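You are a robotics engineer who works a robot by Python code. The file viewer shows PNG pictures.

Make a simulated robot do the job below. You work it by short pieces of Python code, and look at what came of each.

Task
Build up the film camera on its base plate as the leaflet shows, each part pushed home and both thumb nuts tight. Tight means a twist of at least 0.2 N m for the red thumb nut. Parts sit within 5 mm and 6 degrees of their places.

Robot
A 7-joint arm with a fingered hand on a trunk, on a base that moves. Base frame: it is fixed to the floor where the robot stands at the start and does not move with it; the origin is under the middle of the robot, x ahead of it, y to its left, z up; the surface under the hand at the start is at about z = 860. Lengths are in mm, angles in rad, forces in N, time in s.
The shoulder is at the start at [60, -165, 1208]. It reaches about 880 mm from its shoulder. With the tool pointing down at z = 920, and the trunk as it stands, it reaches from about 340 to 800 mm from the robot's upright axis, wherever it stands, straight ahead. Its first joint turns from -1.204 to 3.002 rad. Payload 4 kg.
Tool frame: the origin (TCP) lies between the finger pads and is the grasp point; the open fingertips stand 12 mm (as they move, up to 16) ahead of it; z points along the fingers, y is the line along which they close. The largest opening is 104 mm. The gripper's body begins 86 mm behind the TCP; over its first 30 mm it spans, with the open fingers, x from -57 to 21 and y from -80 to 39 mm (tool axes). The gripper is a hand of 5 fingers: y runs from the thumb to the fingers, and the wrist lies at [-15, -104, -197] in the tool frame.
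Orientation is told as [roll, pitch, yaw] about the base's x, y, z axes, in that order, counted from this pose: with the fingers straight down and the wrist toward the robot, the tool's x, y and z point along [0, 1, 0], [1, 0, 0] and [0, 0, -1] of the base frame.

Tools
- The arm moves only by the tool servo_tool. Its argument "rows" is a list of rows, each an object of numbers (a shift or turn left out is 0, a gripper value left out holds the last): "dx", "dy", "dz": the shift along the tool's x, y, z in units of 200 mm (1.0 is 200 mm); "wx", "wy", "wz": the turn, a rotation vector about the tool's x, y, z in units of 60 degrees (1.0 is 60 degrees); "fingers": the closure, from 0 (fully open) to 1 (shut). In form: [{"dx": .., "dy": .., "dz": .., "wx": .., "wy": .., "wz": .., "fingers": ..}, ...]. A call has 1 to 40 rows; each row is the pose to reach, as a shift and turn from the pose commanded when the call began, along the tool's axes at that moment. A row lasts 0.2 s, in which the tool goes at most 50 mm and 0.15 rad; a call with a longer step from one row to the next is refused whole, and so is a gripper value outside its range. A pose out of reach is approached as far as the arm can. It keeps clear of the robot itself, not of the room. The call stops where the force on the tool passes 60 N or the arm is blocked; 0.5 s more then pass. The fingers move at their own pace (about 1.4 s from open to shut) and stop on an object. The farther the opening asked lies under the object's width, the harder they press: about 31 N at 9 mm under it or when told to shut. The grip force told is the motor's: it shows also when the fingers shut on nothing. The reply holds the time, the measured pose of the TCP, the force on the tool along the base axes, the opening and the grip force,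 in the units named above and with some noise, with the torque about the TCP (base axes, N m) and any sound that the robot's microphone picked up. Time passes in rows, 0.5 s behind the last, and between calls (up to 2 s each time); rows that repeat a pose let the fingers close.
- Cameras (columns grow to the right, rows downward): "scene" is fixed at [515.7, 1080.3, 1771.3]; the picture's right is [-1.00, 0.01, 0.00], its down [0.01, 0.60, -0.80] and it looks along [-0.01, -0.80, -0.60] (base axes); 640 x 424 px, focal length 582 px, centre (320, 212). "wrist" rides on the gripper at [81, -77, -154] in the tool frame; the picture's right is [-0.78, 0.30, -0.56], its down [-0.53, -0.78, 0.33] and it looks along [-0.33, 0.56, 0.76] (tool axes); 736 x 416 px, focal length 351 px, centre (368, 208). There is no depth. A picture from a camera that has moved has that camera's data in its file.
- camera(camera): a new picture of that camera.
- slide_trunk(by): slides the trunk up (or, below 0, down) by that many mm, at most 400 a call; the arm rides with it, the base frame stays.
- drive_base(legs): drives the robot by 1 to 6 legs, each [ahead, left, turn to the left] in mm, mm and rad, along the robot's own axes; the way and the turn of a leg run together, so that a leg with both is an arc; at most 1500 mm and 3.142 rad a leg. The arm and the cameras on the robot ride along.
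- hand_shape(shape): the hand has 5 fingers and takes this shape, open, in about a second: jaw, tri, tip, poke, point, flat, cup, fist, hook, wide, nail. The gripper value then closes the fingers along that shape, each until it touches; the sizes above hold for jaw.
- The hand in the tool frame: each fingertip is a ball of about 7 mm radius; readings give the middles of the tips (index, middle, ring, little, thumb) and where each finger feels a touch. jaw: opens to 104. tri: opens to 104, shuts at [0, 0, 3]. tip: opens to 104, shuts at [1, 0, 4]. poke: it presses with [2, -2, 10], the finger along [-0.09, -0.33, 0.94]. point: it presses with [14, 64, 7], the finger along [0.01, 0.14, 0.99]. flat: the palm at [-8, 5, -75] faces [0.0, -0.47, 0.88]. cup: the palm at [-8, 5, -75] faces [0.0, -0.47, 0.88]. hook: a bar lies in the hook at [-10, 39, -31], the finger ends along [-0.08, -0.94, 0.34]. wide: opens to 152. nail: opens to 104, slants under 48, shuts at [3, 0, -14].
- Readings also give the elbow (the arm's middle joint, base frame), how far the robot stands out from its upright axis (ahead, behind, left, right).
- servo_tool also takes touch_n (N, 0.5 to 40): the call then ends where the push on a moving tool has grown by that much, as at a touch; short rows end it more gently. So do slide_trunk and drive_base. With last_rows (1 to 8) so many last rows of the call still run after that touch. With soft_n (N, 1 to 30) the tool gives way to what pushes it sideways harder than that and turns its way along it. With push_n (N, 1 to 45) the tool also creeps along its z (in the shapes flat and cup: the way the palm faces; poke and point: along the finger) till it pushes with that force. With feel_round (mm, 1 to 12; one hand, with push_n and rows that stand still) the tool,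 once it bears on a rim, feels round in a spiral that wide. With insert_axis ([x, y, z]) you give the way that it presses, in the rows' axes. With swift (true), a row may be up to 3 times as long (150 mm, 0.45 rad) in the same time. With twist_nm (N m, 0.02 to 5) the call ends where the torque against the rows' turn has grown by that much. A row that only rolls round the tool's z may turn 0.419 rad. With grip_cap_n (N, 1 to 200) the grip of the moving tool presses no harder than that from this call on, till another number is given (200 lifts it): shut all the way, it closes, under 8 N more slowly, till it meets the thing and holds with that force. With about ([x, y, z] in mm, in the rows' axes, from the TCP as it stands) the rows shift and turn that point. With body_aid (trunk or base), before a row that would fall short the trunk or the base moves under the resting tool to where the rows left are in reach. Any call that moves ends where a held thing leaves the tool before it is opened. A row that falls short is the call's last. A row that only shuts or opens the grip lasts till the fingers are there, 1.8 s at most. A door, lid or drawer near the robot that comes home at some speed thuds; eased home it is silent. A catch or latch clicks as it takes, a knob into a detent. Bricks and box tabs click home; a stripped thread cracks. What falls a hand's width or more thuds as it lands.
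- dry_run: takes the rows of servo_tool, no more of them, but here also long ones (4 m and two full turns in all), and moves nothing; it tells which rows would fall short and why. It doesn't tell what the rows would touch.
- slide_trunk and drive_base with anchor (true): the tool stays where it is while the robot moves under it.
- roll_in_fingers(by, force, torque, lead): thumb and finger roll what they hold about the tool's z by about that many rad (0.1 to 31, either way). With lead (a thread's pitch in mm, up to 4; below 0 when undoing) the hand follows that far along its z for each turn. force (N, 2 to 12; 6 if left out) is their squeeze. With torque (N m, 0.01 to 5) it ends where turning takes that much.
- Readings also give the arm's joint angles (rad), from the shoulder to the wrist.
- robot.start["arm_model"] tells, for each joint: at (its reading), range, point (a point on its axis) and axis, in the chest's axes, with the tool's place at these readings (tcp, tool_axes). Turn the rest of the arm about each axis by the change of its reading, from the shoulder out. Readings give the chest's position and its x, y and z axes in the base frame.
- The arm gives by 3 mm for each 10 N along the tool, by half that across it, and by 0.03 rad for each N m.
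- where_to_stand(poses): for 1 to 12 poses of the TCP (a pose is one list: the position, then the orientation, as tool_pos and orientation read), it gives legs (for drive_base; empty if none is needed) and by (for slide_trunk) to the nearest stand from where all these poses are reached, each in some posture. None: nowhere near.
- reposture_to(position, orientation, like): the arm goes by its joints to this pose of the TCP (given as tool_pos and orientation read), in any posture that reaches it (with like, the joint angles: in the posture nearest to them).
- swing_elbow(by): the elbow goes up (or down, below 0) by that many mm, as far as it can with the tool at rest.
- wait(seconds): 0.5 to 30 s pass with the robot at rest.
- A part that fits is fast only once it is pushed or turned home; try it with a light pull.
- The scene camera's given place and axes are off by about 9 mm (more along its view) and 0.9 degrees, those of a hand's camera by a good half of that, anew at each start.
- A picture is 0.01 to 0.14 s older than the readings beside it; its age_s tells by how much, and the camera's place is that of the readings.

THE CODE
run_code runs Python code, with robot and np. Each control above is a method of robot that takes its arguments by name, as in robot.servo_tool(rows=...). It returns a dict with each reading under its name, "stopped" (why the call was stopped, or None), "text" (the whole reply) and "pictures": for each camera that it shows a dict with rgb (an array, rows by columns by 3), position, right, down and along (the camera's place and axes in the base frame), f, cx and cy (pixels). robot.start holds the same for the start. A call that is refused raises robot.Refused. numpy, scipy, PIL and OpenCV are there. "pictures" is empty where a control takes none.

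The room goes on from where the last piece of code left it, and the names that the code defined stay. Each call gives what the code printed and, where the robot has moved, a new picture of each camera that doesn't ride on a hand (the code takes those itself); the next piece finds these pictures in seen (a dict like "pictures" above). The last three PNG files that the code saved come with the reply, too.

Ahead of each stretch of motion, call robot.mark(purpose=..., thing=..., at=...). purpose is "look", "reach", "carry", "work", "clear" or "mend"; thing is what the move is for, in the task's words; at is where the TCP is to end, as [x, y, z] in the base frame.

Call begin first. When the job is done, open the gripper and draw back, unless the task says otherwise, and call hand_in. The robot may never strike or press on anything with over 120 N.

Request:
begin()

```text
The code runs in /workdir/runs/start0.
t: 0.0
tool_pos: [424.0, -512.5, 1110.9]
orientation: [0.001, 0.001, -0.001]
force: [-0.9, 0.4, -0.4]
ft_torque: [-0.01, 0.03, -0.02]
opening: 103.6
grasp_force: 0.1
shape: jaw
fingertips: [[6.3, 57.6, 2.6], [-10.7, 59.6, 3.8], [-27.8, 59.2, 0.5], [-42.4, 57.3, -19.4], [-0.3, -59.1, 1.4]]
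joint angles: [0.911, 1.861, -0.784, 1.751, 1.789, -1.037, -0.033]
elbow: [2.9, -492.9, 1271.0]
trunk travel left (down, up): [-703.0, 207.0]
robot x, y, heading: [0.3, -1.7, -0.0]
stands out: [501.0, 240.0, 240.0, 578.0]
chest position: [0.9, -5.9, 1208.5]
chest axes: [[1.0, 0.0, -0.0008], [0.0, 1.0, 0.0043], [0.0008, -0.0043, 1.0]]
at 0 s; pictures: scene
```

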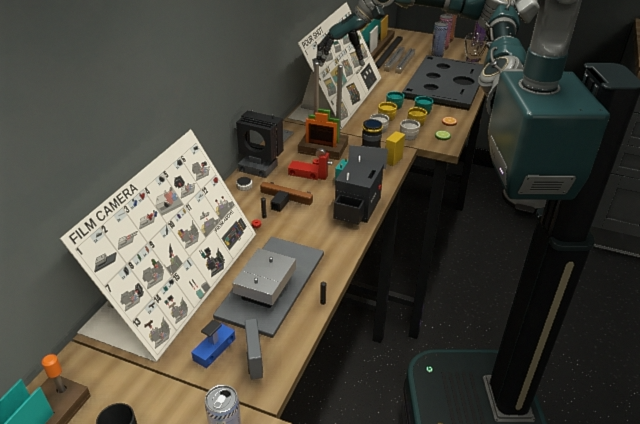

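```python
from PIL import Image
import cv2, os
print(robot.start.keys())
print(robot.start["arm_model"])
s=robot.camera(camera="scene"); w=robot.camera(camera="wrist")
print(s['text']); print(w['text'])
ps=s['pictures']['scene']; pw=w['pictures']['wrist']
for p in (ps,pw): print({k:v for k,v in p.items() if k!='rgb'})
Image.fromarray(ps['rgb']).resize((1920,1272),Image.LANCZOS).save('s.png')
Image.fromarray(pw['rgb']).resize((1472,832),Image.LANCZOS).save('w.png')
```

```text
dict_keys(['stopped', 'text', 't', 'tool_pos', 'orientation', 'force', 'ft_torque', 'opening', 'grasp_force', 'shape', 'fingertips', 'joint angles', 'elbow', 'trunk travel left (down, up)', 'robot x, y, heading', 'stands out', 'chest position', 'chest axes', 'pictures', 'arm_model'])
{'at': [0.91089, 1.86087, -0.78313, 1.74969, 1.78809, -1.03725, -0.03299], 'range': [[-1.15192, 2.96706], [-0.40143, 2.56563], [-2.56563, 2.56563], [0.03491, 2.51327], [-2.86234, 2.86234], [-2.00713, 2.00713], [-3.00197, 3.00197]], 'point': [[59.0, -89.7, 0.4], [59.0, -159.7, 0.7], [35.9, -257.4, 19.0], [1.5, -489.3, 64.6], [102.2, -511.7, 80.2], [318.3, -517.7, 104.8], [351.4, -518.0, 60.9]], 'axis': [[0.0, -1.0, 0.0043], [-0.6124, -0.0034, -0.7905], [-0.2262, -0.9574, 0.1794], [-0.1048, 0.207, 0.9727], [0.9932, -0.0276, 0.1129], [-0.0264, -0.9996, -0.0118], [0.6025, -0.0065, -0.7981]], 'slides': [False, False, False, False, False, False, False], 'tcp': [422.9, -504.3, -92.5], 'tool_axes': [[0.0, 1.0, -0.0081], [1.0, 0.0, 0.0009], [0.0009, -0.0081, -1.0]]}
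taken
taken
{'position': array([ 515.7, 1080.3, 1771.3]), 'right': array([-0.9999,  0.0149,  0.    ]), 'down': array([ 0.0089,  0.597 , -0.8022]), 'along': array([-0.0119, -0.8021, -0.597 ]), 'f': 582.5, 'cx': 320.0, 'cy': 212.0, 'age_s': 0.117}
{'position': array([ 346.7, -433.7, 1265.7]), 'right': array([ 0.2957, -0.7765,  0.5563]), 'down': array([-0.7779, -0.5337, -0.3315]), 'along': array([ 0.5544, -0.3348, -0.762 ]), 'f': 351.2, 'cx': 368.0, 'cy': 208.0, 'age_s': 0.118}
at 0 s; pictures: s.png, w.png
```

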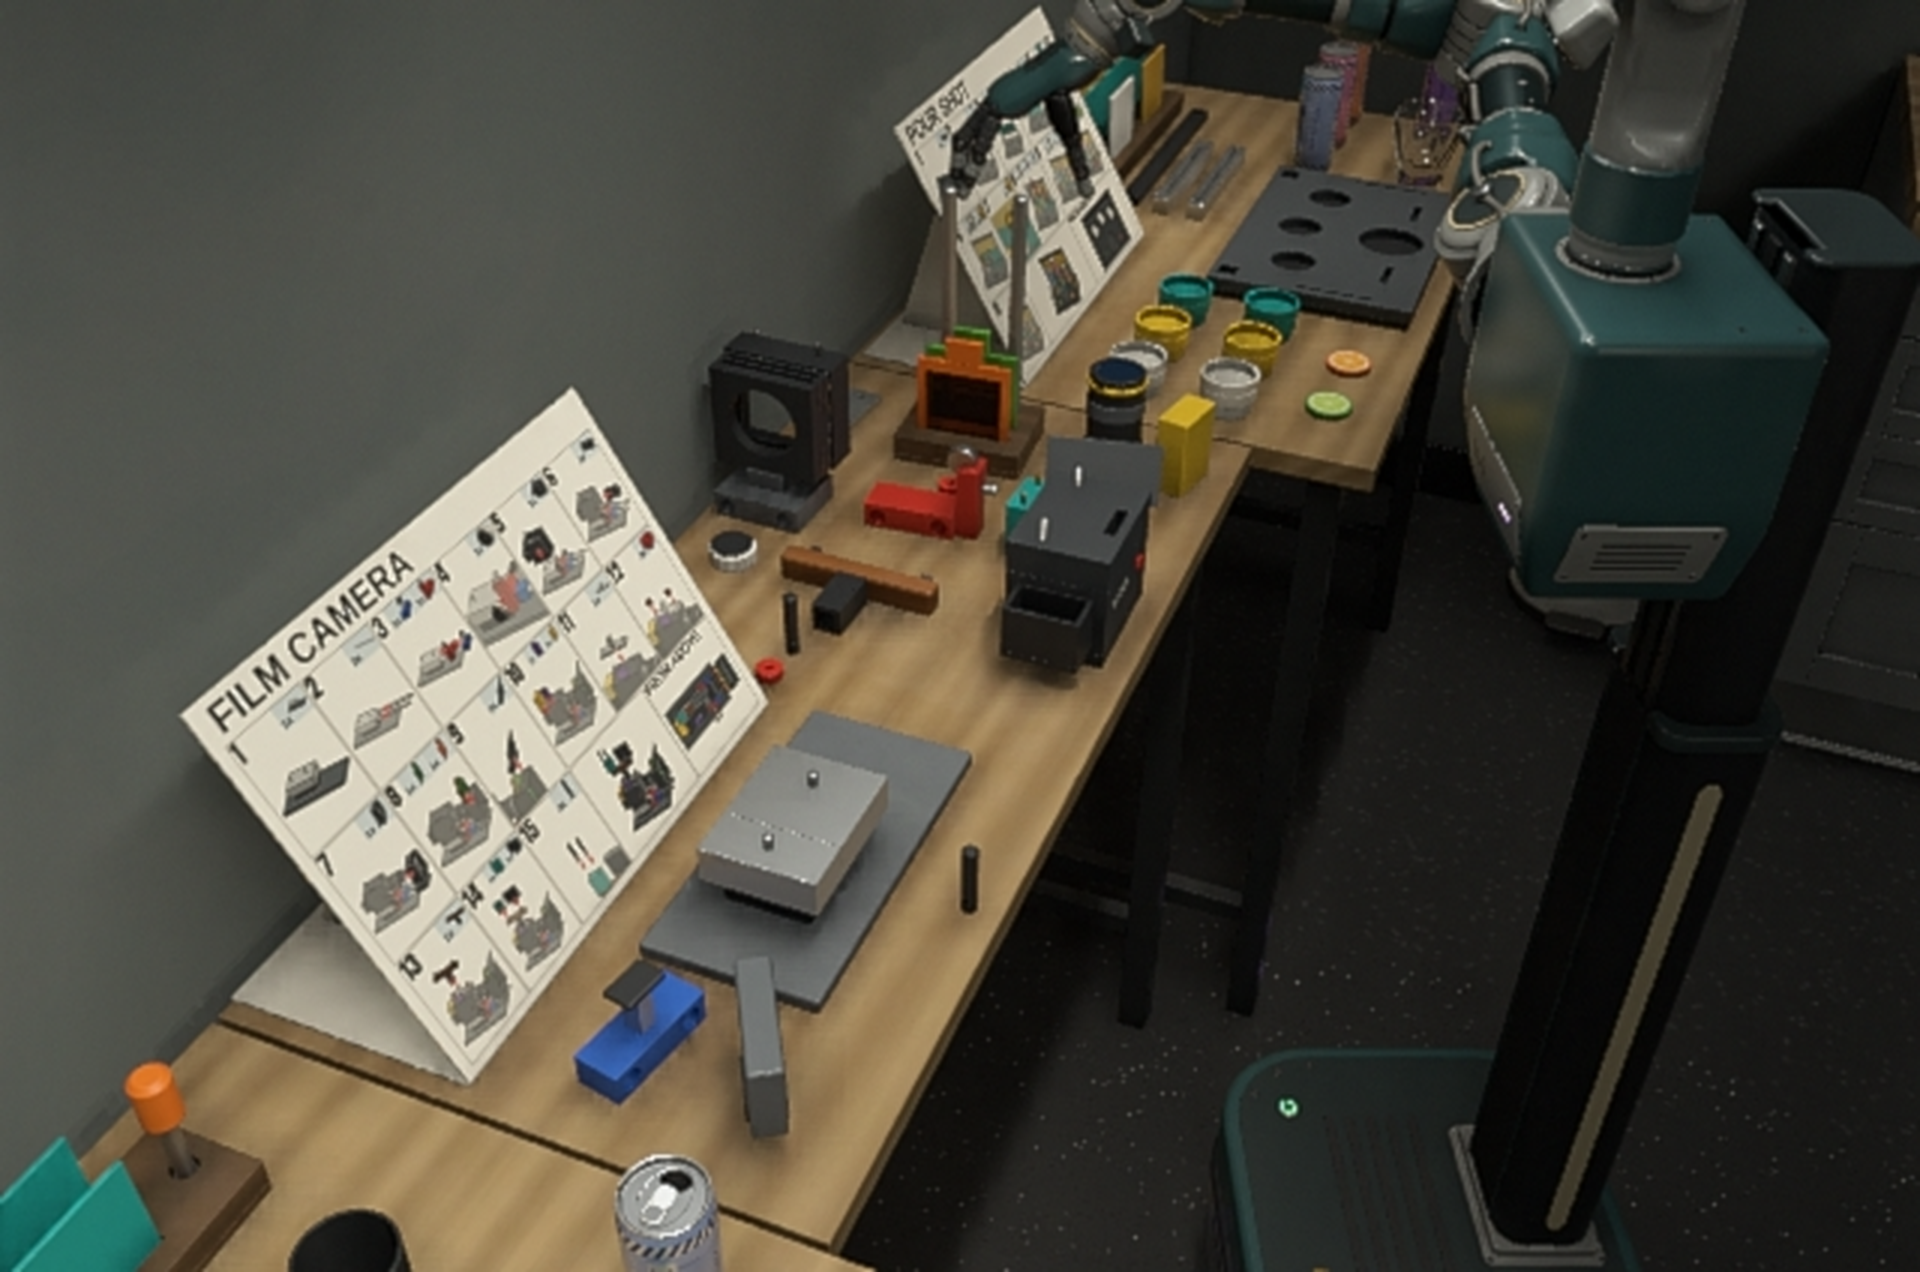

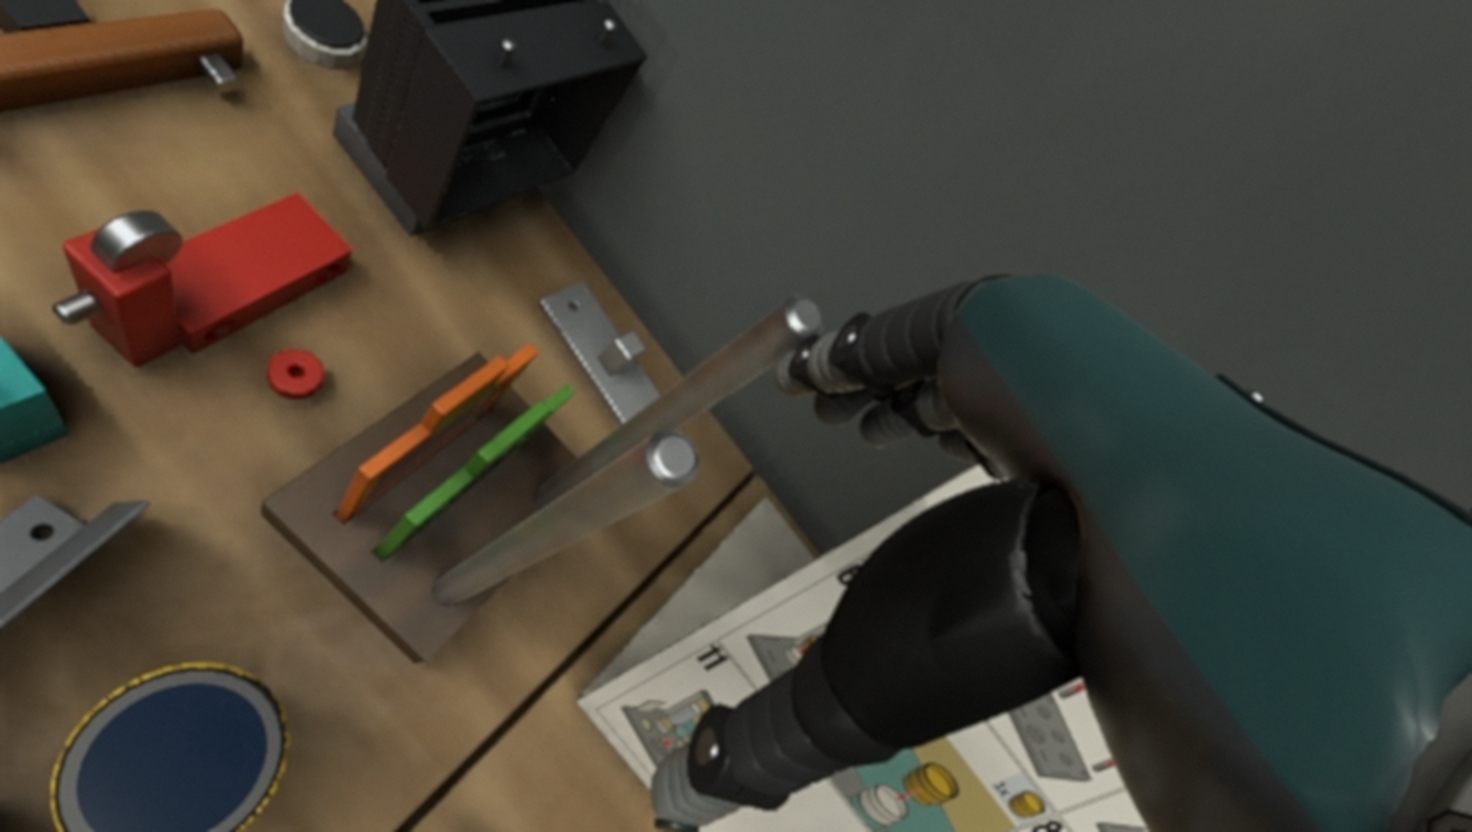

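```python
from scipy.spatial.transform import Rotation as Rot
import pickle, time
def ray(p,u,v):
    d=np.array(p['along'])+np.array(p['right'])*(u-p['cx'])/p['f']+np.array(p['down'])*(v-p['cy'])/p['f']
    return d/np.linalg.norm(d)
def onz(p,u,v,z):
    d=ray(p,u,v); o=np.array(p['position']); return o+d*(z-o[2])/d[2]
def proj(p,X):
    X=np.asarray(X,float)-np.array(p['position'])
    z=X@np.array(p['along'])
    return np.stack([p['cx']+p['f']*(X@np.array(p['right']))/z, p['cy']+p['f']*(X@np.array(p['down']))/z],-1)
def avg(cam,n=8):
    acc=None
    for i in range(n):
        p=robot.camera(camera=cam)['pictures'][cam]
        acc=p['rgb'].astype(float) if acc is None else acc+p['rgb']
    p=dict(p); p['rgb']=np.clip(acc/n,0,255).astype(np.uint8); p['flt']=acc/n
    return p
def crop(p,box,sc,name,gain=1.0,gamma=1.0,grid=0):
    a=p.get('flt',p['rgb']).astype(np.float32)
    a=np.clip(255*(np.clip(a*gain,0,255)/255)**gamma,0,255)
    x0,y0,x1,y1=box
    a=cv2.resize(a[y0:y1,x0:x1],None,fx=sc,fy=sc,interpolation=cv2.INTER_CUBIC)
    a=np.ascontiguousarray(np.clip(a,0,255).astype(np.uint8))
    if grid:
        for x in range((x0//grid+1)*grid,x1,grid):
            X=int((x-x0+.5)*sc); cv2.line(a,(X,0),(X,10),(255,255,0),1); cv2.putText(a,str(x),(X-12,22),0,0.4,(255,255,0),1)
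        for y in range((y0//grid+1)*grid,y1,grid):
            Y=int((y-y0+.5)*sc); cv2.line(a,(0,Y),(10,Y),(255,255,0),1); cv2.putText(a,str(y),(12,Y+4),0,0.4,(255,255,0),1)
    Image.fromarray(a).save(name)
t0=time.time()
S0=avg('scene',16); W0=avg('wrist',6)
print(time.time()-t0)
crop(S0,(50,120,270,370),6,'a.png')
crop(S0,(220,90,430,240),8,'b.png',gamma=0.7,grid=20)
crop(S0,(170,225,350,400),7,'c.png',gamma=0.8,grid=20)
for n,(u,v) in dict(plateA=(640,950),plateB=(818,1008),plateC=(970,762),plateD=(818,715),edge1=(832,1248),edge2=(1248,450),leaf1=(472,1083),leaf2=(768,705),back1=(220,1018),back2=(715,510),blue=(640,1060),body=(1070,630),rack=(970,440),matte=(775,500)).items():
    print(n,onz(S0,u/3,v/3,860).round())
print(robot.wait.__doc__ if hasattr(robot.wait,'__doc__') else None)
```

```text
8.97883152961731
plateA [728. 223. 860.]
plateB [600. 278. 860.]
plateC [492.  24. 860.]
plateD [616. -37. 860.]
edge1 [583. 464. 860.]
edge2 [ 199. -457.  860.]
leaf1 [822. 338. 860.]
leaf2 [658. -51. 860.]
back1 [1004.  280.  860.]
back2 [ 731. -352.  860.]
blue [715. 321. 860.]
body [ 401. -151.  860.]
rack [ 482. -482.  860.]
matte [ 675. -369.  860.]
None
at 0 s; pictures: a.png, b.png, c.png
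```

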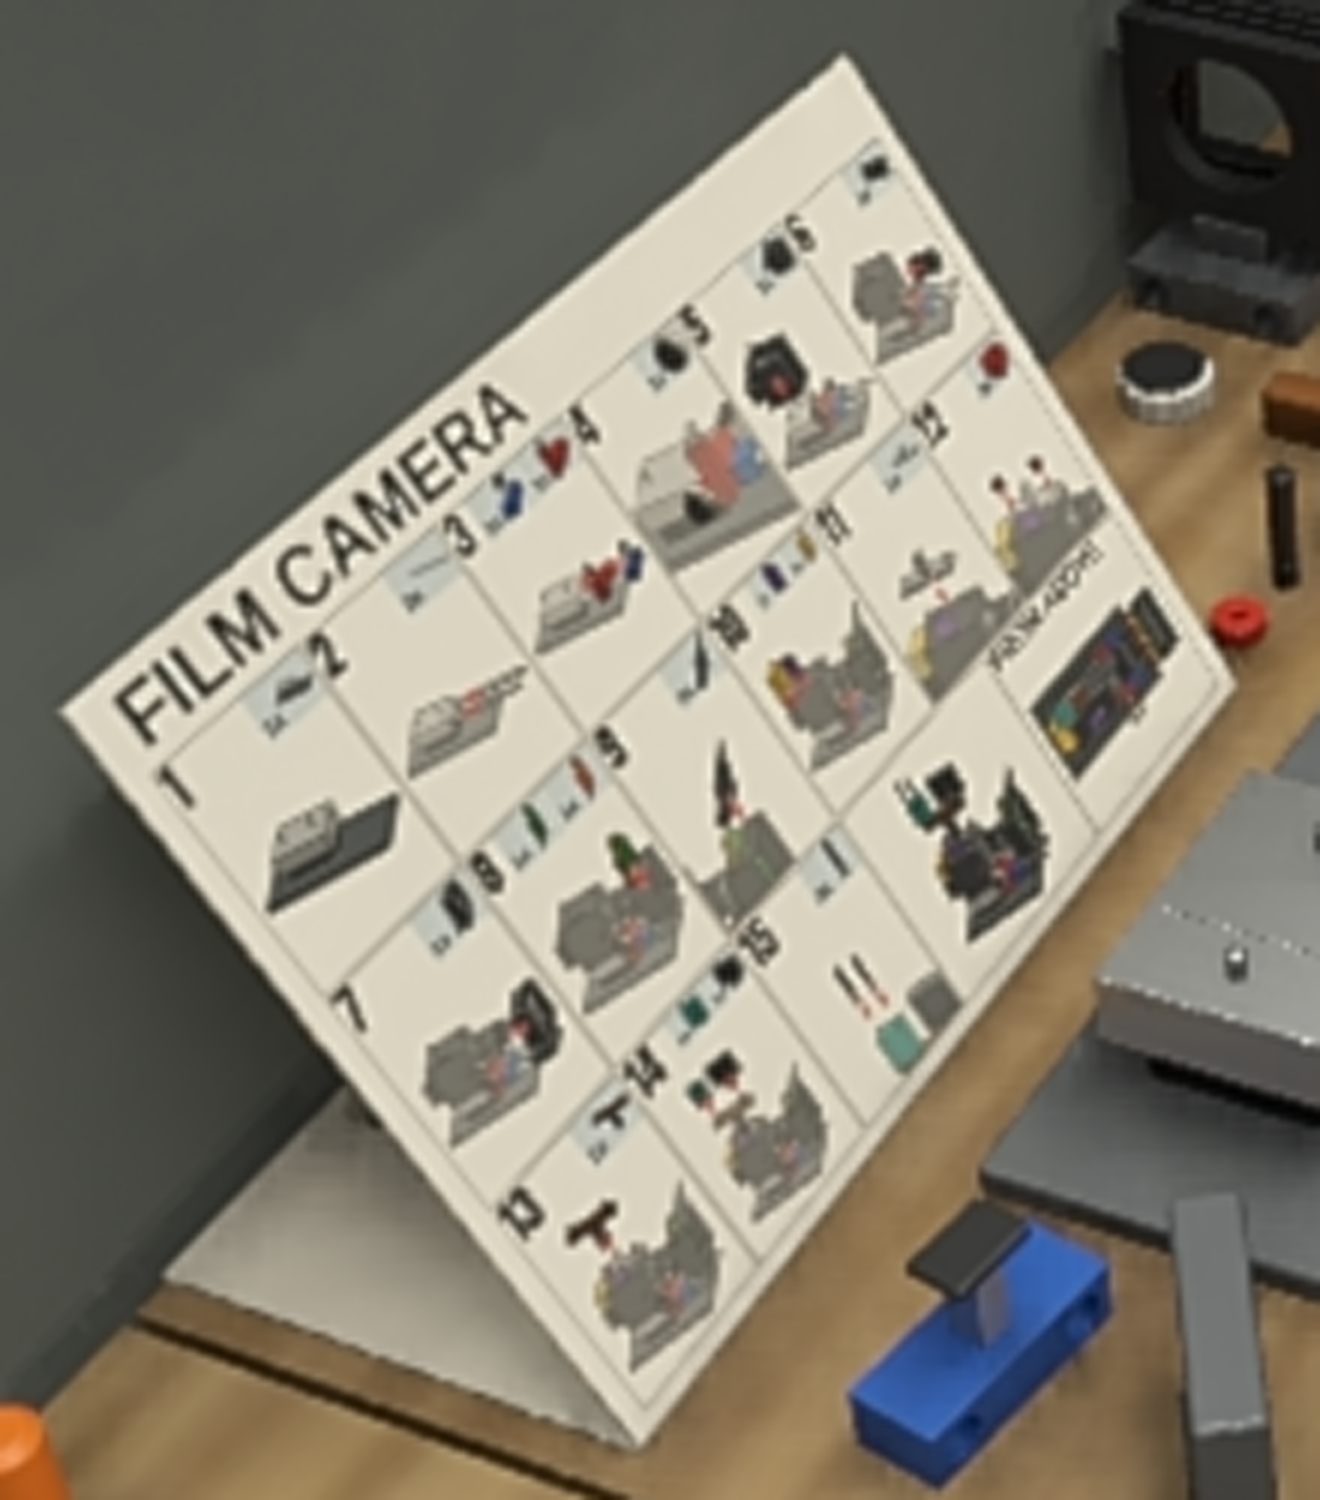

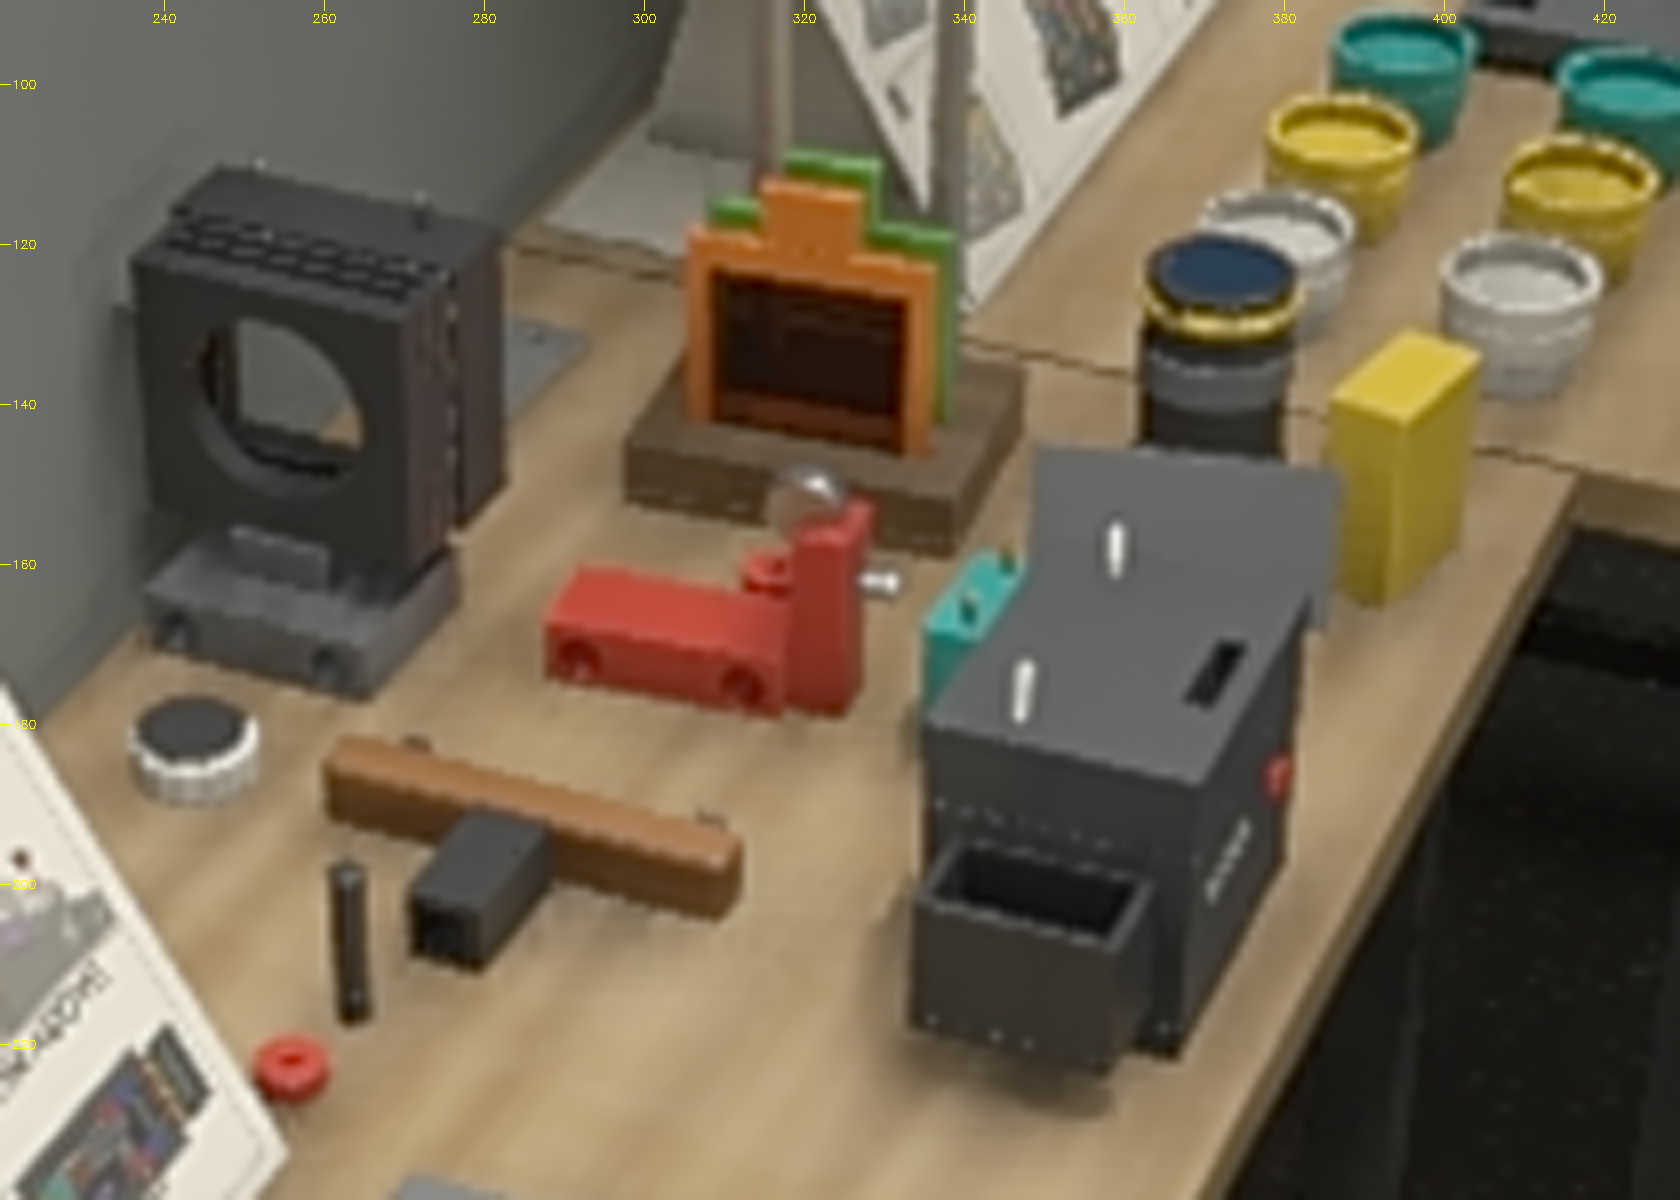

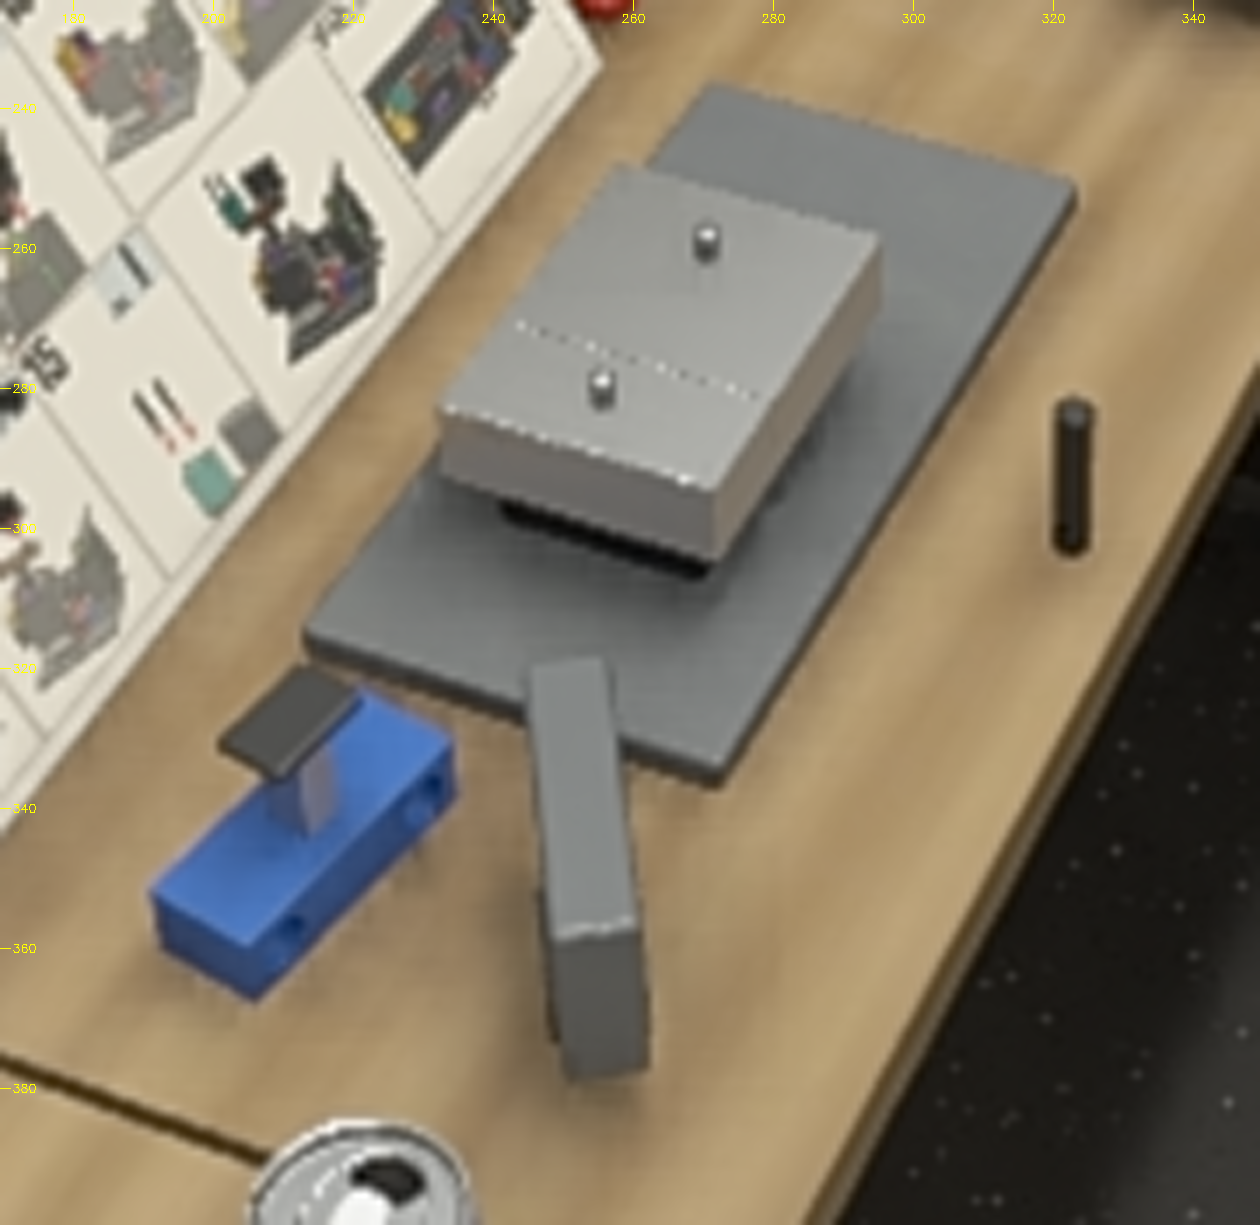

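```python
from scipy.optimize import least_squares
R0=np.array([[0,1,0],[1,0,0],[0,0,-1.]]).T
def o2R(o): return Rot.from_euler('xyz',o).as_matrix()@R0
def R2o(R): return Rot.from_matrix(R@R0.T).as_euler('xyz')
def unit(v): v=np.asarray(v,float); return v/np.linalg.norm(v)
def Rz(a): return Rot.from_euler('z',a,degrees=True).as_matrix()
def Ry(a): return Rot.from_euler('y',a,degrees=True).as_matrix()
def Rx(a): return Rot.from_euler('x',a,degrees=True).as_matrix()
BA=-22.6; RB=Rz(BA)       # bench frame: f (inward), l (left), z
def B2W(p): return RB@np.asarray(p,float)
def W2B(p): return np.asarray(p,float)@RB
st=robot.start
Rt=o2R(st['orientation']); pt=np.array(st['tool_pos'])
Rc=np.array([pw['right'],pw['down'],pw['along']]).T
CAM_R=Rt.T@Rc; CAM_p=Rt.T@(pw['position']-pt); print(CAM_R.round(3),CAM_p)
# leaflet
uv=np.array([(640/6+50,1447/6+120),(1237/6+50,683/6+120),(845/6+50,55/6+120),(60/6+50,712/6+120)])-0.5
def lf(x):
    f,l,w,h,t,a=x
    o=np.array([f,l,862]); ex=Rz(a)@np.array([0,-1,0]); ey=Rz(a)@np.array([np.sin(t),0,np.cos(t)])
    return np.array([o,o+w*ex,o+w*ex+h*ey,o+h*ey])
r=least_squares(lambda x:(proj(S0,lf(x)@RB.T)-uv).ravel(),[629,628,420,297,.4,0]); print(r.x,r.fun.round(1)); print(lf(r.x).round())
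for n,(u,v,z) in dict(blue=(640,1040,880),mon=(762,1070,890),ant1=(970,908,860),ant2=(793,650,860),nut1=(770,672,865),knob=(733,552,868),handle=(860,580,870),body=(1070,630,860),red=(920,515,870),matte=(775,500,870),rack=(970,440,870),bat=(1185,485,860),lens=(1117,375,950),rodtop1=(950,185,1090),rodtop2=(1020,200,1090)).items():
    print(n,W2B(onz(S0,u/3,v/3,z)).round())
print('tool',W2B(pt))
def tri(obs):
    A=np.zeros((3,3));b=np.zeros(3)
    for p,u,v in obs:
        d=ray(p,u,v);M=np.eye(3)-np.outer(d,d);A+=M;b+=M@np.array(p['position'])
    X=np.linalg.solve(A,b)
    return X,[ (proj(p,X)-[u,v]).round(1) for p,u,v in obs]
for a,b in [((950,187),(802,317)),((1021,200),(672,458)),((1117,375),(172,772))]:
    X,e=tri([(S0,a[0]/3,a[1]/3),(W0,b[0]/2,b[1]/2)]);print(W2B(X).round(),e)
```

```text
[[-0.776 -0.535 -0.335]
 [ 0.296 -0.777  0.555]
 [-0.557  0.332  0.761]] [  78.87734377  -77.53352262 -154.64374384]
[ 6.30044332e+02  6.29457723e+02  4.27081293e+02  3.02095009e+02
  5.12605140e-01 -3.14901461e-02] [ 0.   0.1 -0.  -0.1  0.   0.2  0.  -0.1]
[[ 630.  629.  862.]
 [ 630.  202.  862.]
 [ 778.  202. 1125.]
 [ 778.  629. 1125.]]
blue [535. 570. 880.]
mon [446. 570. 890.]
ant1 [386. 361. 860.]
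ant2 [641. 130. 860.]
nut1 [643. 171. 865.]
knob [754.  25. 868.]
handle [625.  25. 870.]
body [428.  14. 860.]
red [617. -95. 870.]
matte [757. -67. 870.]
rack [ 624. -243.  870.]
bat [ 401. -256.  860.]
lens [ 486. -287.  950.]
rodtop1 [ 689. -353. 1090.]
rodtop2 [ 611. -343. 1090.]
tool [ 588.39248492 -310.20401946 1110.9       ]
[ 657. -276. 1120.] [array([0.3, 0.4]), array([ 2.2, -1.4])]
[ 588. -283. 1116.] [array([0.2, 0.2]), array([ 1.4, -1.2])]
[ 475. -268.  961.] [array([ 1.9, -0.1]), array([ 7.3, -9. ])]
at 0 s; pictures: none, as the robot has not moved
```

```python
from scipy.spatial.transform import Slerp
from scipy.interpolate import CubicSpline, PchipInterpolator
# everything below in the bench frame
def toB(p):
    q=dict(p)
    for k in ('position','right','down','along'): q[k]=W2B(p[k])
    return q
S0=toB(S0); W0=toB(W0)
class G: pass
g=G(); g.log=[]; g.pics={}; g.last=robot.start
def upd(r,show=True):
    g.last=r; g.p=W2B(r['tool_pos']); g.R=RB.T@o2R(r['orientation']); g.F=W2B(r['force']); g.T=W2B(r['ft_torque']); g.q=np.array(r['joint angles'])
    g.log.append({k:v for k,v in r.items() if k!='pictures'})
    if show: print('t',r['t'],'p',g.p.round(1),'rpy',np.degrees(R2o(g.R)).round(1),'F',g.F.round(1),'T',g.T.round(2),'open',r['opening'],'grip',r['grasp_force'],'| stop:',r['stopped'])
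    known=('t:','tool_pos','orientation','force:','ft_torque','opening','grasp_force','shape','fingertips','joint angles','elbow','trunk travel','robot x','stands out','chest')
    ex=[l for l in r['text'].split('\n') if not l.startswith(known)]
    if ex and show: print('   ',' | '.join(ex))
    return r
upd(robot.start)
g.cp=g.p.copy(); g.cR=g.R.copy()
def TR(yaw=0,pitch=0,roll=0):
    # pitch>0: fingers lean forward (away from the wrist); yaw about vertical
    return Rz(yaw)@Ry(-pitch)@Rx(roll)@R0
def mkrow(p,R,p0,R0_,f=None):
    d=R0_.T@(p-p0)/200; w=Rot.from_matrix(R0_.T@R).as_rotvec()/(np.pi/3)
    r=dict(dx=float(d[0]),dy=float(d[1]),dz=float(d[2]),wx=float(w[0]),wy=float(w[1]),wz=float(w[2]))
    if f is not None: r['fingers']=float(np.clip(f,0,1))
    return r
def path(p0,R0_,wps,v=40,w=0.12,rnd=25,ease=True,nmin=2):
    # polyline through wps [(p,R)], corners rounded; returns poses, one a row
    P=[np.array(p0,float)]+[np.array(a[0],float) for a in wps]; Rs=[R0_]
    for a in wps: Rs.append(a[1] if a[1] is not None else Rs[-1])
    c=[0]
    for i in range(1,len(P)):
        c.append(c[-1]+max(np.linalg.norm(P[i]-P[i-1])/v,Rot.from_matrix(Rs[i-1].T@Rs[i]).magnitude()/w,1e-4))
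    c=np.array(c); sl=Slerp(c,Rot.from_matrix(Rs)); P=np.array(P); Tt=c[-1]
    def at(s):
        s=np.clip(s,0,Tt); h=min(rnd/v,s,Tt-s) if len(P)>2 else 0
        ss=np.clip(s+np.linspace(-h,h,9),0,Tt)
        return np.array([np.interp(ss,c,P[:,k]).mean() for k in range(3)]), sl(ss).mean().as_matrix()
    if ease:
        n=max(nmin,int(np.ceil(Tt+1.6)))
        sp=np.minimum(1,np.minimum((np.arange(n)+0.9)/2.0,(n-np.arange(n)-0.3)/2.2))
    else:
        n=max(nmin,int(np.ceil(Tt))); sp=np.ones(n)
    s=np.cumsum(sp)/sp.sum()*Tt
    return [at(x) for x in s], s, c
def go(wps,f=None,v=40,w=0.12,rnd=25,ease=True,hold=0,dry=False,fspan=(0,1),show=True,nmin=2,**kw):
    if isinstance(wps,tuple): wps=[wps]
    poses,s,c=path(g.cp,g.cR,wps,v,w,rnd,ease,nmin)
    poses=poses+[poses[-1]]*hold; n=len(poses)
    f0=getattr(g,'f',0.0)
    fs=[None if f is None else f0+(f-f0)*np.clip(((i+1)/n-fspan[0])/max(fspan[1]-fspan[0],1e-6),0,1) for i in range(n)]
    if dry:
        idx=list(range(n)) if n<=40 else sorted(set(np.linspace(0,n-1,40).astype(int)))
        r=robot.dry_run(rows=[mkrow(*poses[i],g.cp,g.cR) for i in idx]); print(n,'rows:',r['text']); return r
    for k in range(0,n,40):
        rows=[mkrow(*poses[i],g.cp,g.cR,fs[i]) for i in range(k,min(n,k+40))]
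        r=upd(robot.servo_tool(rows=rows,**kw),show)
        if f is not None: g.f=fs[min(n,k+40)-1]
        if r['stopped'] or kw.get('push_n') or kw.get('soft_n'):
            g.cp=g.p.copy(); g.cR=g.R.copy(); break
        g.cp,g.cR=poses[min(n,k+40)-1]
    return r
def sync(): g.cp=g.p.copy(); g.cR=g.R.copy()
def mark(purpose,thing,at): robot.mark(purpose=purpose,thing=thing,at=[float(x) for x in B2W(at)])
def snap(name,cam='wrist',n=4):
    p=toB(avg(cam,n)); p['tp']=g.p.copy(); p['tR']=g.R.copy(); p['cam']=cam; g.pics[name]=p
    pickle.dump({k:v for k,v in p.items() if k!='flt'},open('pic_%s.pkl'%name,'wb')); return p
def show(p,name,sc=2,gamma=0.8,grid=50): crop(p,(0,0,p['rgb'].shape[1],p['rgb'].shape[0]),sc,name,gamma=gamma,grid=grid)
def basepose(r=None):
    x,y,h=(r or g.last)['robot x, y, heading']; b=W2B([x,y,0]); return np.array([b[0],b[1],np.degrees(h)-BA])
def leg_to(f,l,hd,frm=None):
    b=basepose() if frm is None else np.array(frm,float); th=np.radians(hd-b[2]); d=(Rz(-b[2])@np.array([f-b[0],l-b[1],0]))[:2]
    if abs(th)>1e-4:
        V=np.array([[np.sin(th),-(1-np.cos(th))],[1-np.cos(th),np.sin(th)]])/th; d=np.linalg.solve(V,d)
    return [float(d[0]),float(d[1]),float(th)]
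def drive(f,l,hd,**kw):
    r=upd(robot.drive_base(legs=[leg_to(f,l,hd)],**kw)); sync(); print('base',basepose().round(1)); return r
g.pics['S0']=S0; W0['tp']=g.p.copy(); W0['tR']=g.R.copy(); W0['cam']='wrist'; g.pics['W0']=W0; g.f=0.0
# arm model
AM=robot.start['arm_model']; A_at=np.array(AM['at']);A_pt=np.array(AM['point']);A_ax=np.array([unit(a) for a in AM['axis']]);A_rg=np.array(AM['range'])
A_tcp=np.array(AM['tcp']);A_R=Rot.from_matrix(np.array(AM['tool_axes']).T).as_matrix()
def fk(q):
    R=np.eye(3);t=np.zeros(3);pts=[];axs=[]
    for i in range(7):
        pts.append(R@A_pt[i]+t); axs.append(R@A_ax[i])
        Ri=Rot.from_rotvec(A_ax[i]*(q[i]-A_at[i])).as_matrix(); t=R@(A_pt[i]-Ri@A_pt[i])+t; R=R@Ri
    return R@A_tcp+t,R@A_R,np.array(pts),np.array(axs)
def ik(p,R,base,cz=1208.5,q0=None,it=120):
    Rb=Rz(base[2]); pc=Rb.T@(np.array(p,float)-[base[0],base[1],cz]); Rc=Rb.T@R
    q=np.array(g.q if q0 is None else q0,float)
    for k in range(it):
        tp,tR,pts,axs=fk(q); e=np.r_[(pc-tp)/300,Rot.from_matrix(Rc@tR.T).as_rotvec()]
        if np.linalg.norm(e)<1e-4: break
        J=np.r_[np.cross(axs,tp-pts).T/300,axs.T]
        lo=q-A_rg[:,0];hi=A_rg[:,1]-q; Wt=np.diag(np.clip(np.minimum(lo,hi)/0.4,0.05,1))
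        dq=Wt@J.T@np.linalg.solve(J@Wt@J.T+1e-3*np.eye(6),e); dq*=min(1,0.2/np.abs(dq).max())
        q=np.clip(q+dq,A_rg[:,0]+.02,A_rg[:,1]-.02)
    return q,np.linalg.norm(e),pts@Rb.T+[base[0],base[1],cz]
print(basepose())
go([(g.p+[0,0,70],None),([540,-170,1170],TR(10))],dry=True)
print(robot.where_to_stand(poses=[list(map(float,np.r_[B2W(p),R2o(RB@R)])) for p,R in [([636,480,1051],TR(0,40)),([636,200,1051],TR(0,40)),([500,100,1050],TR(0,0)),([515,400,950],TR(0,0))]])['text'])
```

```text
t 0.0 p [ 588.4 -310.2 1110.9] rpy [ 0.1  0.1 22.5] F [-1.   0.  -0.4] T [-0.02  0.02 -0.02] open 103.6 grip 0.1 | stop: None
[ 0.93026511 -1.45416877 22.6       ]
8 rows: every row is in reach
fingertips at the last pose, as now bent (base frame): [[491.0, -371.0, 1168.0], [488.0, -388.0, 1167.0], [484.0, -405.0, 1171.0], [479.0, -419.0, 1190.0], [375.0, -352.0, 1169.0]]
legs: [[75.0, 150.0, 0.0]]
by: 0.0
at 0 s; pictures: scene
```

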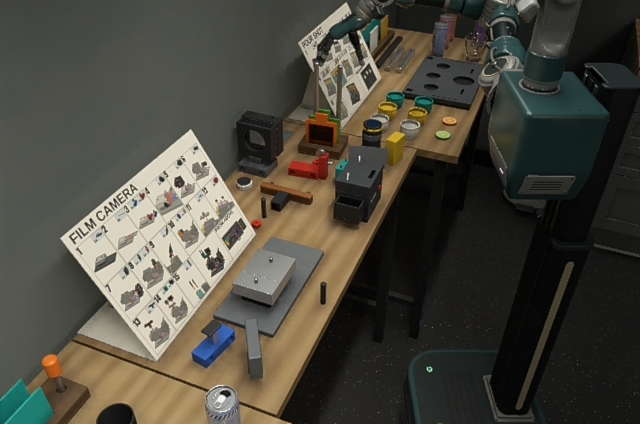

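```python
mark('look','leaflet and parts',[470,-190,1150])
go([(g.p+[-4,-6,65],None),([470,-190,1150],TR(15))],rnd=20)
p=snap('A1'); show(p,'a.png')
```

```text
t 2.8 p [ 469.2 -189.6 1151.1] rpy [ 0.1 -0.2 15. ] F [ 0.2 -0.2  0.7] T [ 0.03  0.01 -0.01] open 103.8 grip 0.1 | stop: None
    joints allow a turn about the tool's z of: [2.618, -2.094]
at 3 s; pictures: scene, a.png
```

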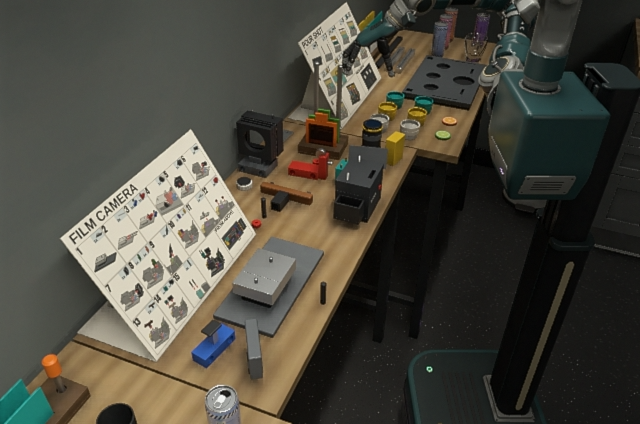

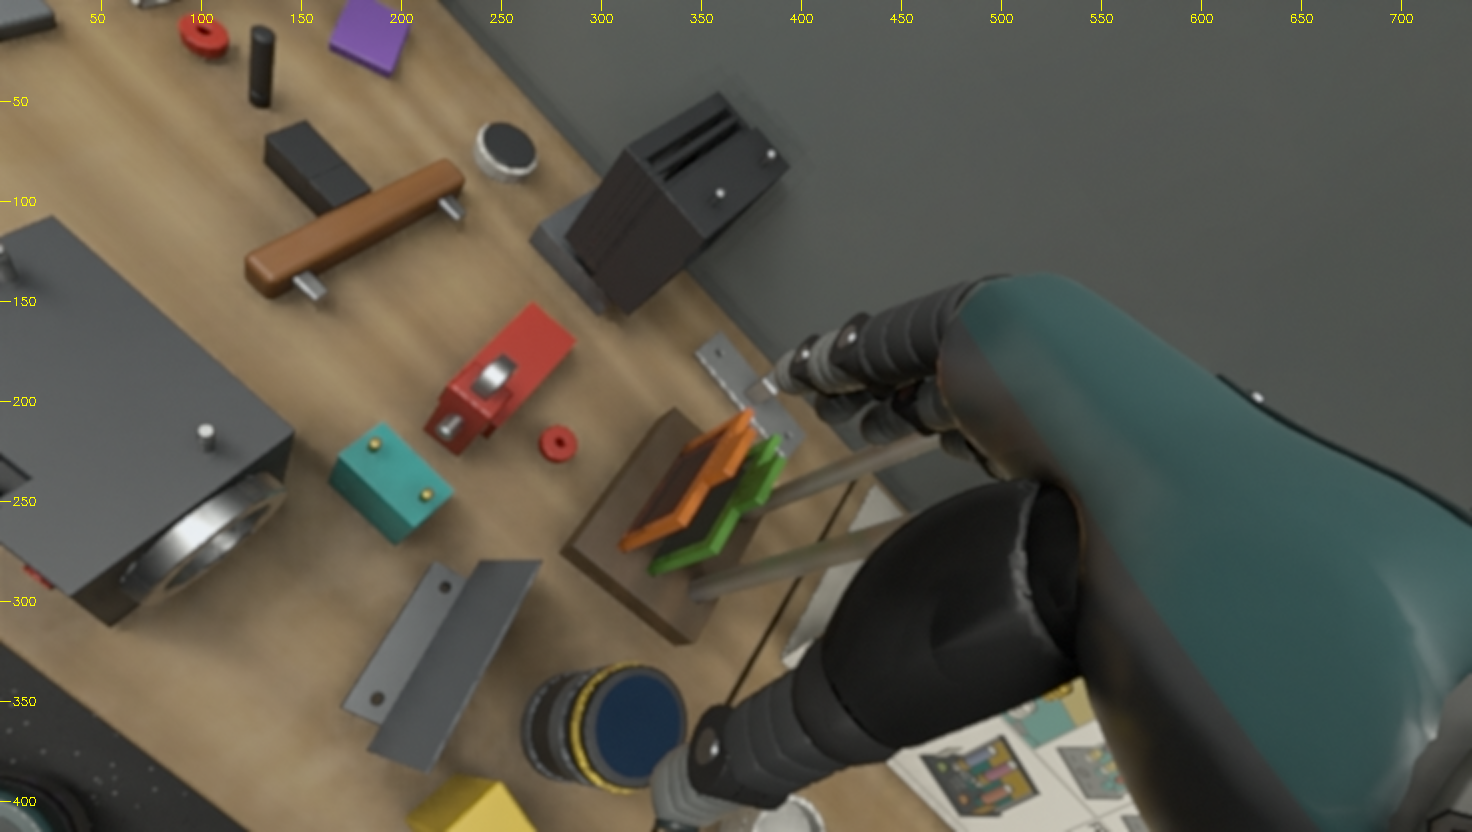

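```python
mark('look','leaflet and parts',[520,60,1075])
go(([520,60,1075],TR(22,8)))
p=snap('A2'); show(p,'a.png')
print(g.q)
```

```text
t 5.5 p [ 519.6   60.6 1076.6] rpy [ 0.1 -8.1 21.9] F [ 0.3 -1.3  0.3] T [-0.01 -0.   -0.01] open 103.8 grip 0.0 | stop: None
    joints allow a turn about the tool's z of: [1.745, -4.014]
[ 0.935  0.813 -0.661  2.283  0.728 -1.775  0.948]
at 6 s; pictures: scene, a.png
```

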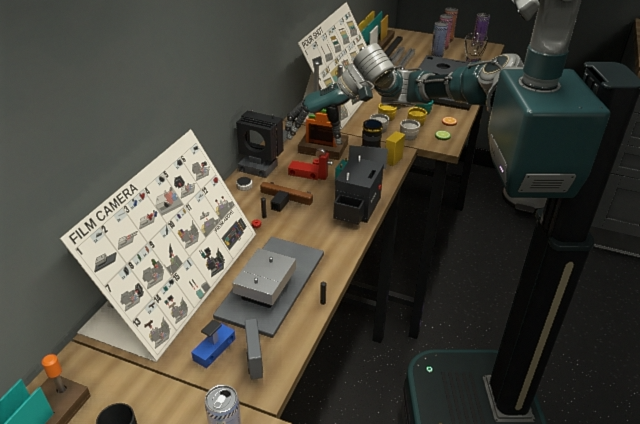

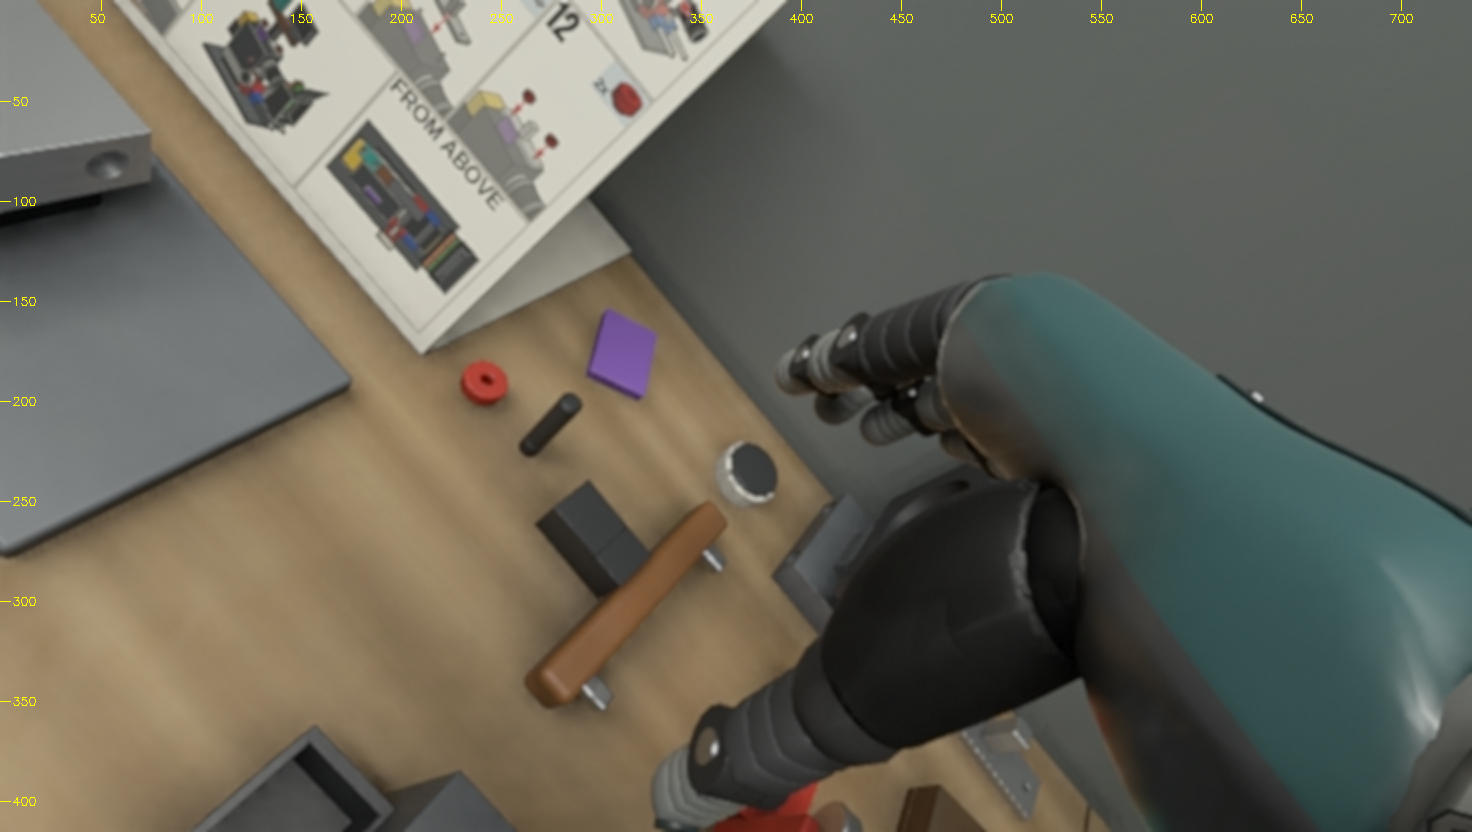

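```python
A1=g.pics['A1'];A2=g.pics['A2']
print(tri([(A2,422/2,352/2),(S0,*uv[1])]), onz(A2,211,176,862))
def campose(tp,tR):
    Rc=tR@CAM_R
    return dict(position=tp+tR@CAM_p,right=Rc[:,0],down=Rc[:,1],along=Rc[:,2],f=351.2,cx=368.,cy=208.)
LO=np.array([630,629,862.]);LX=np.array([0,-1,0.]);LY=np.array([np.sin(.5126),0,np.cos(.5126)]);LN=np.cross(LX,LY)
print(LN)
MASK=np.zeros((416,736),np.uint8); cv2.fillPoly(MASK,[(np.array([(775,370),(800,335),(960,285),(1040,272),(1472,520),(1472,832),(655,832),(655,770),(700,710),(800,660),(850,560),(950,490),(860,440)])/2).astype(np.int32)],1)
def cover(tp,tR):
    c=campose(tp,tR); xs,ys=np.meshgrid(np.arange(0,427,2.),np.arange(302,0,-2.))
    X=LO+xs[...,None]*LX+ys[...,None]*LY; U=proj(c,X)
    ok=(U[...,0]>0)&(U[...,0]<735)&(U[...,1]>0)&(U[...,1]<415)
    ok&=MASK[np.clip(U[...,1],0,415).astype(int),np.clip(U[...,0],0,735).astype(int)]==0
    du=np.linalg.norm(proj(c,X+LX)-U,axis=-1);dv=np.linalg.norm(proj(c,X+LY)-U,axis=-1)
    return np.where(ok,np.minimum(du,dv),0)
HB=np.array([[x,y,z] for x in(-58,24) for y in(-68,74) for z in(-129,11)],float)
import matplotlib; matplotlib.use('Agg'); import matplotlib.pyplot as plt
fig,ax=plt.subplots(2,3,figsize=(15,8))
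for a,(tp,tR) in zip(ax.ravel(),[([655,200,1025],TR(0,40)),([655,330,1025],TR(0,40)),([655,470,1025],TR(0,40)),([655,260,1030],TR(20,45,0)),([655,260,1030],TR(20,45,-20)),([655,260,1030],TR(20,45,20))]):
    tp=np.array(tp,float); a.imshow(cover(tp,tR),vmin=0,vmax=2.2,extent=(0,427,0,302)); a.set_title('%s clr %.0f'%(tp,((HB@tR.T+tp-LO)@LN).min()))
    print(ik(tp,tR,basepose())[:2])
plt.savefig('a.png')
```

```text
(array([620.83861649, 211.53777402, 867.65919364]), [array([ 3.4, -2.5]), array([1.4, 1.1])]) [619.12190385 212.60785177 862.        ]
[-0.8714723   0.          0.49044473]
Traceback (most recent call last):
  File "code7", line 18, in <module>
    import matplotlib; matplotlib.use('Agg'); import matplotlib.pyplot as plt
    ^^^^^^^^^^^^^^^^^
ModuleNotFoundError: No module named 'matplotlib'
at 6 s; pictures: none, as the robot has not moved
```

```python
LO=np.array([622,636,862.])
def covs(L):
    ims=[]
    for tp,tR in L:
        tp=np.array(tp,float); c=cover(tp,tR); im=cv2.applyColorMap(np.clip(c/2.2*255,0,255).astype(np.uint8),cv2.COLORMAP_VIRIDIS)[...,::-1]
        im=np.ascontiguousarray(cv2.resize(im,None,fx=2,fy=2)); cv2.putText(im,'%s clr %.0f max %.2f'%(tp,((HB@tR.T+tp-LO)@LN).min(),c.max()),(5,15),0,0.5,(255,255,255),1); ims.append(np.pad(im,((3,3),(3,3),(0,0))))
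        print(ik(tp,tR,basepose())[0].round(2),ik(tp,tR,basepose())[1].round(3))
    Image.fromarray(np.vstack([np.hstack(ims[:3]),np.hstack(ims[3:])])).save('a.png')
covs([([645,200,1025],TR(0,40)),([645,330,1025],TR(0,40)),([645,470,1025],TR(0,40)),([645,260,1030],TR(20,45,0)),([645,260,1030],TR(20,45,-20)),([645,260,1030],TR(20,45,20))])
```

```text
[ 0.96  0.38 -1.09  1.73 -0.31 -1.59  1.29] 0.0
[ 1.11  0.03 -1.2   1.27 -0.31 -1.54  1.39] 0.0
[ 1.38 -0.38 -1.57  0.21  0.06 -1.15  1.62] 0.253
[ 0.88  0.38 -1.01  1.72 -0.32 -1.17  1.18] 0.0
[ 1.05  0.26 -1.24  1.57 -0.39 -1.52  1.16] 0.0
[ 0.7   0.43 -0.75  1.74 -0.13 -0.75  1.1 ] 0.0
at 6 s; pictures: a.png
```

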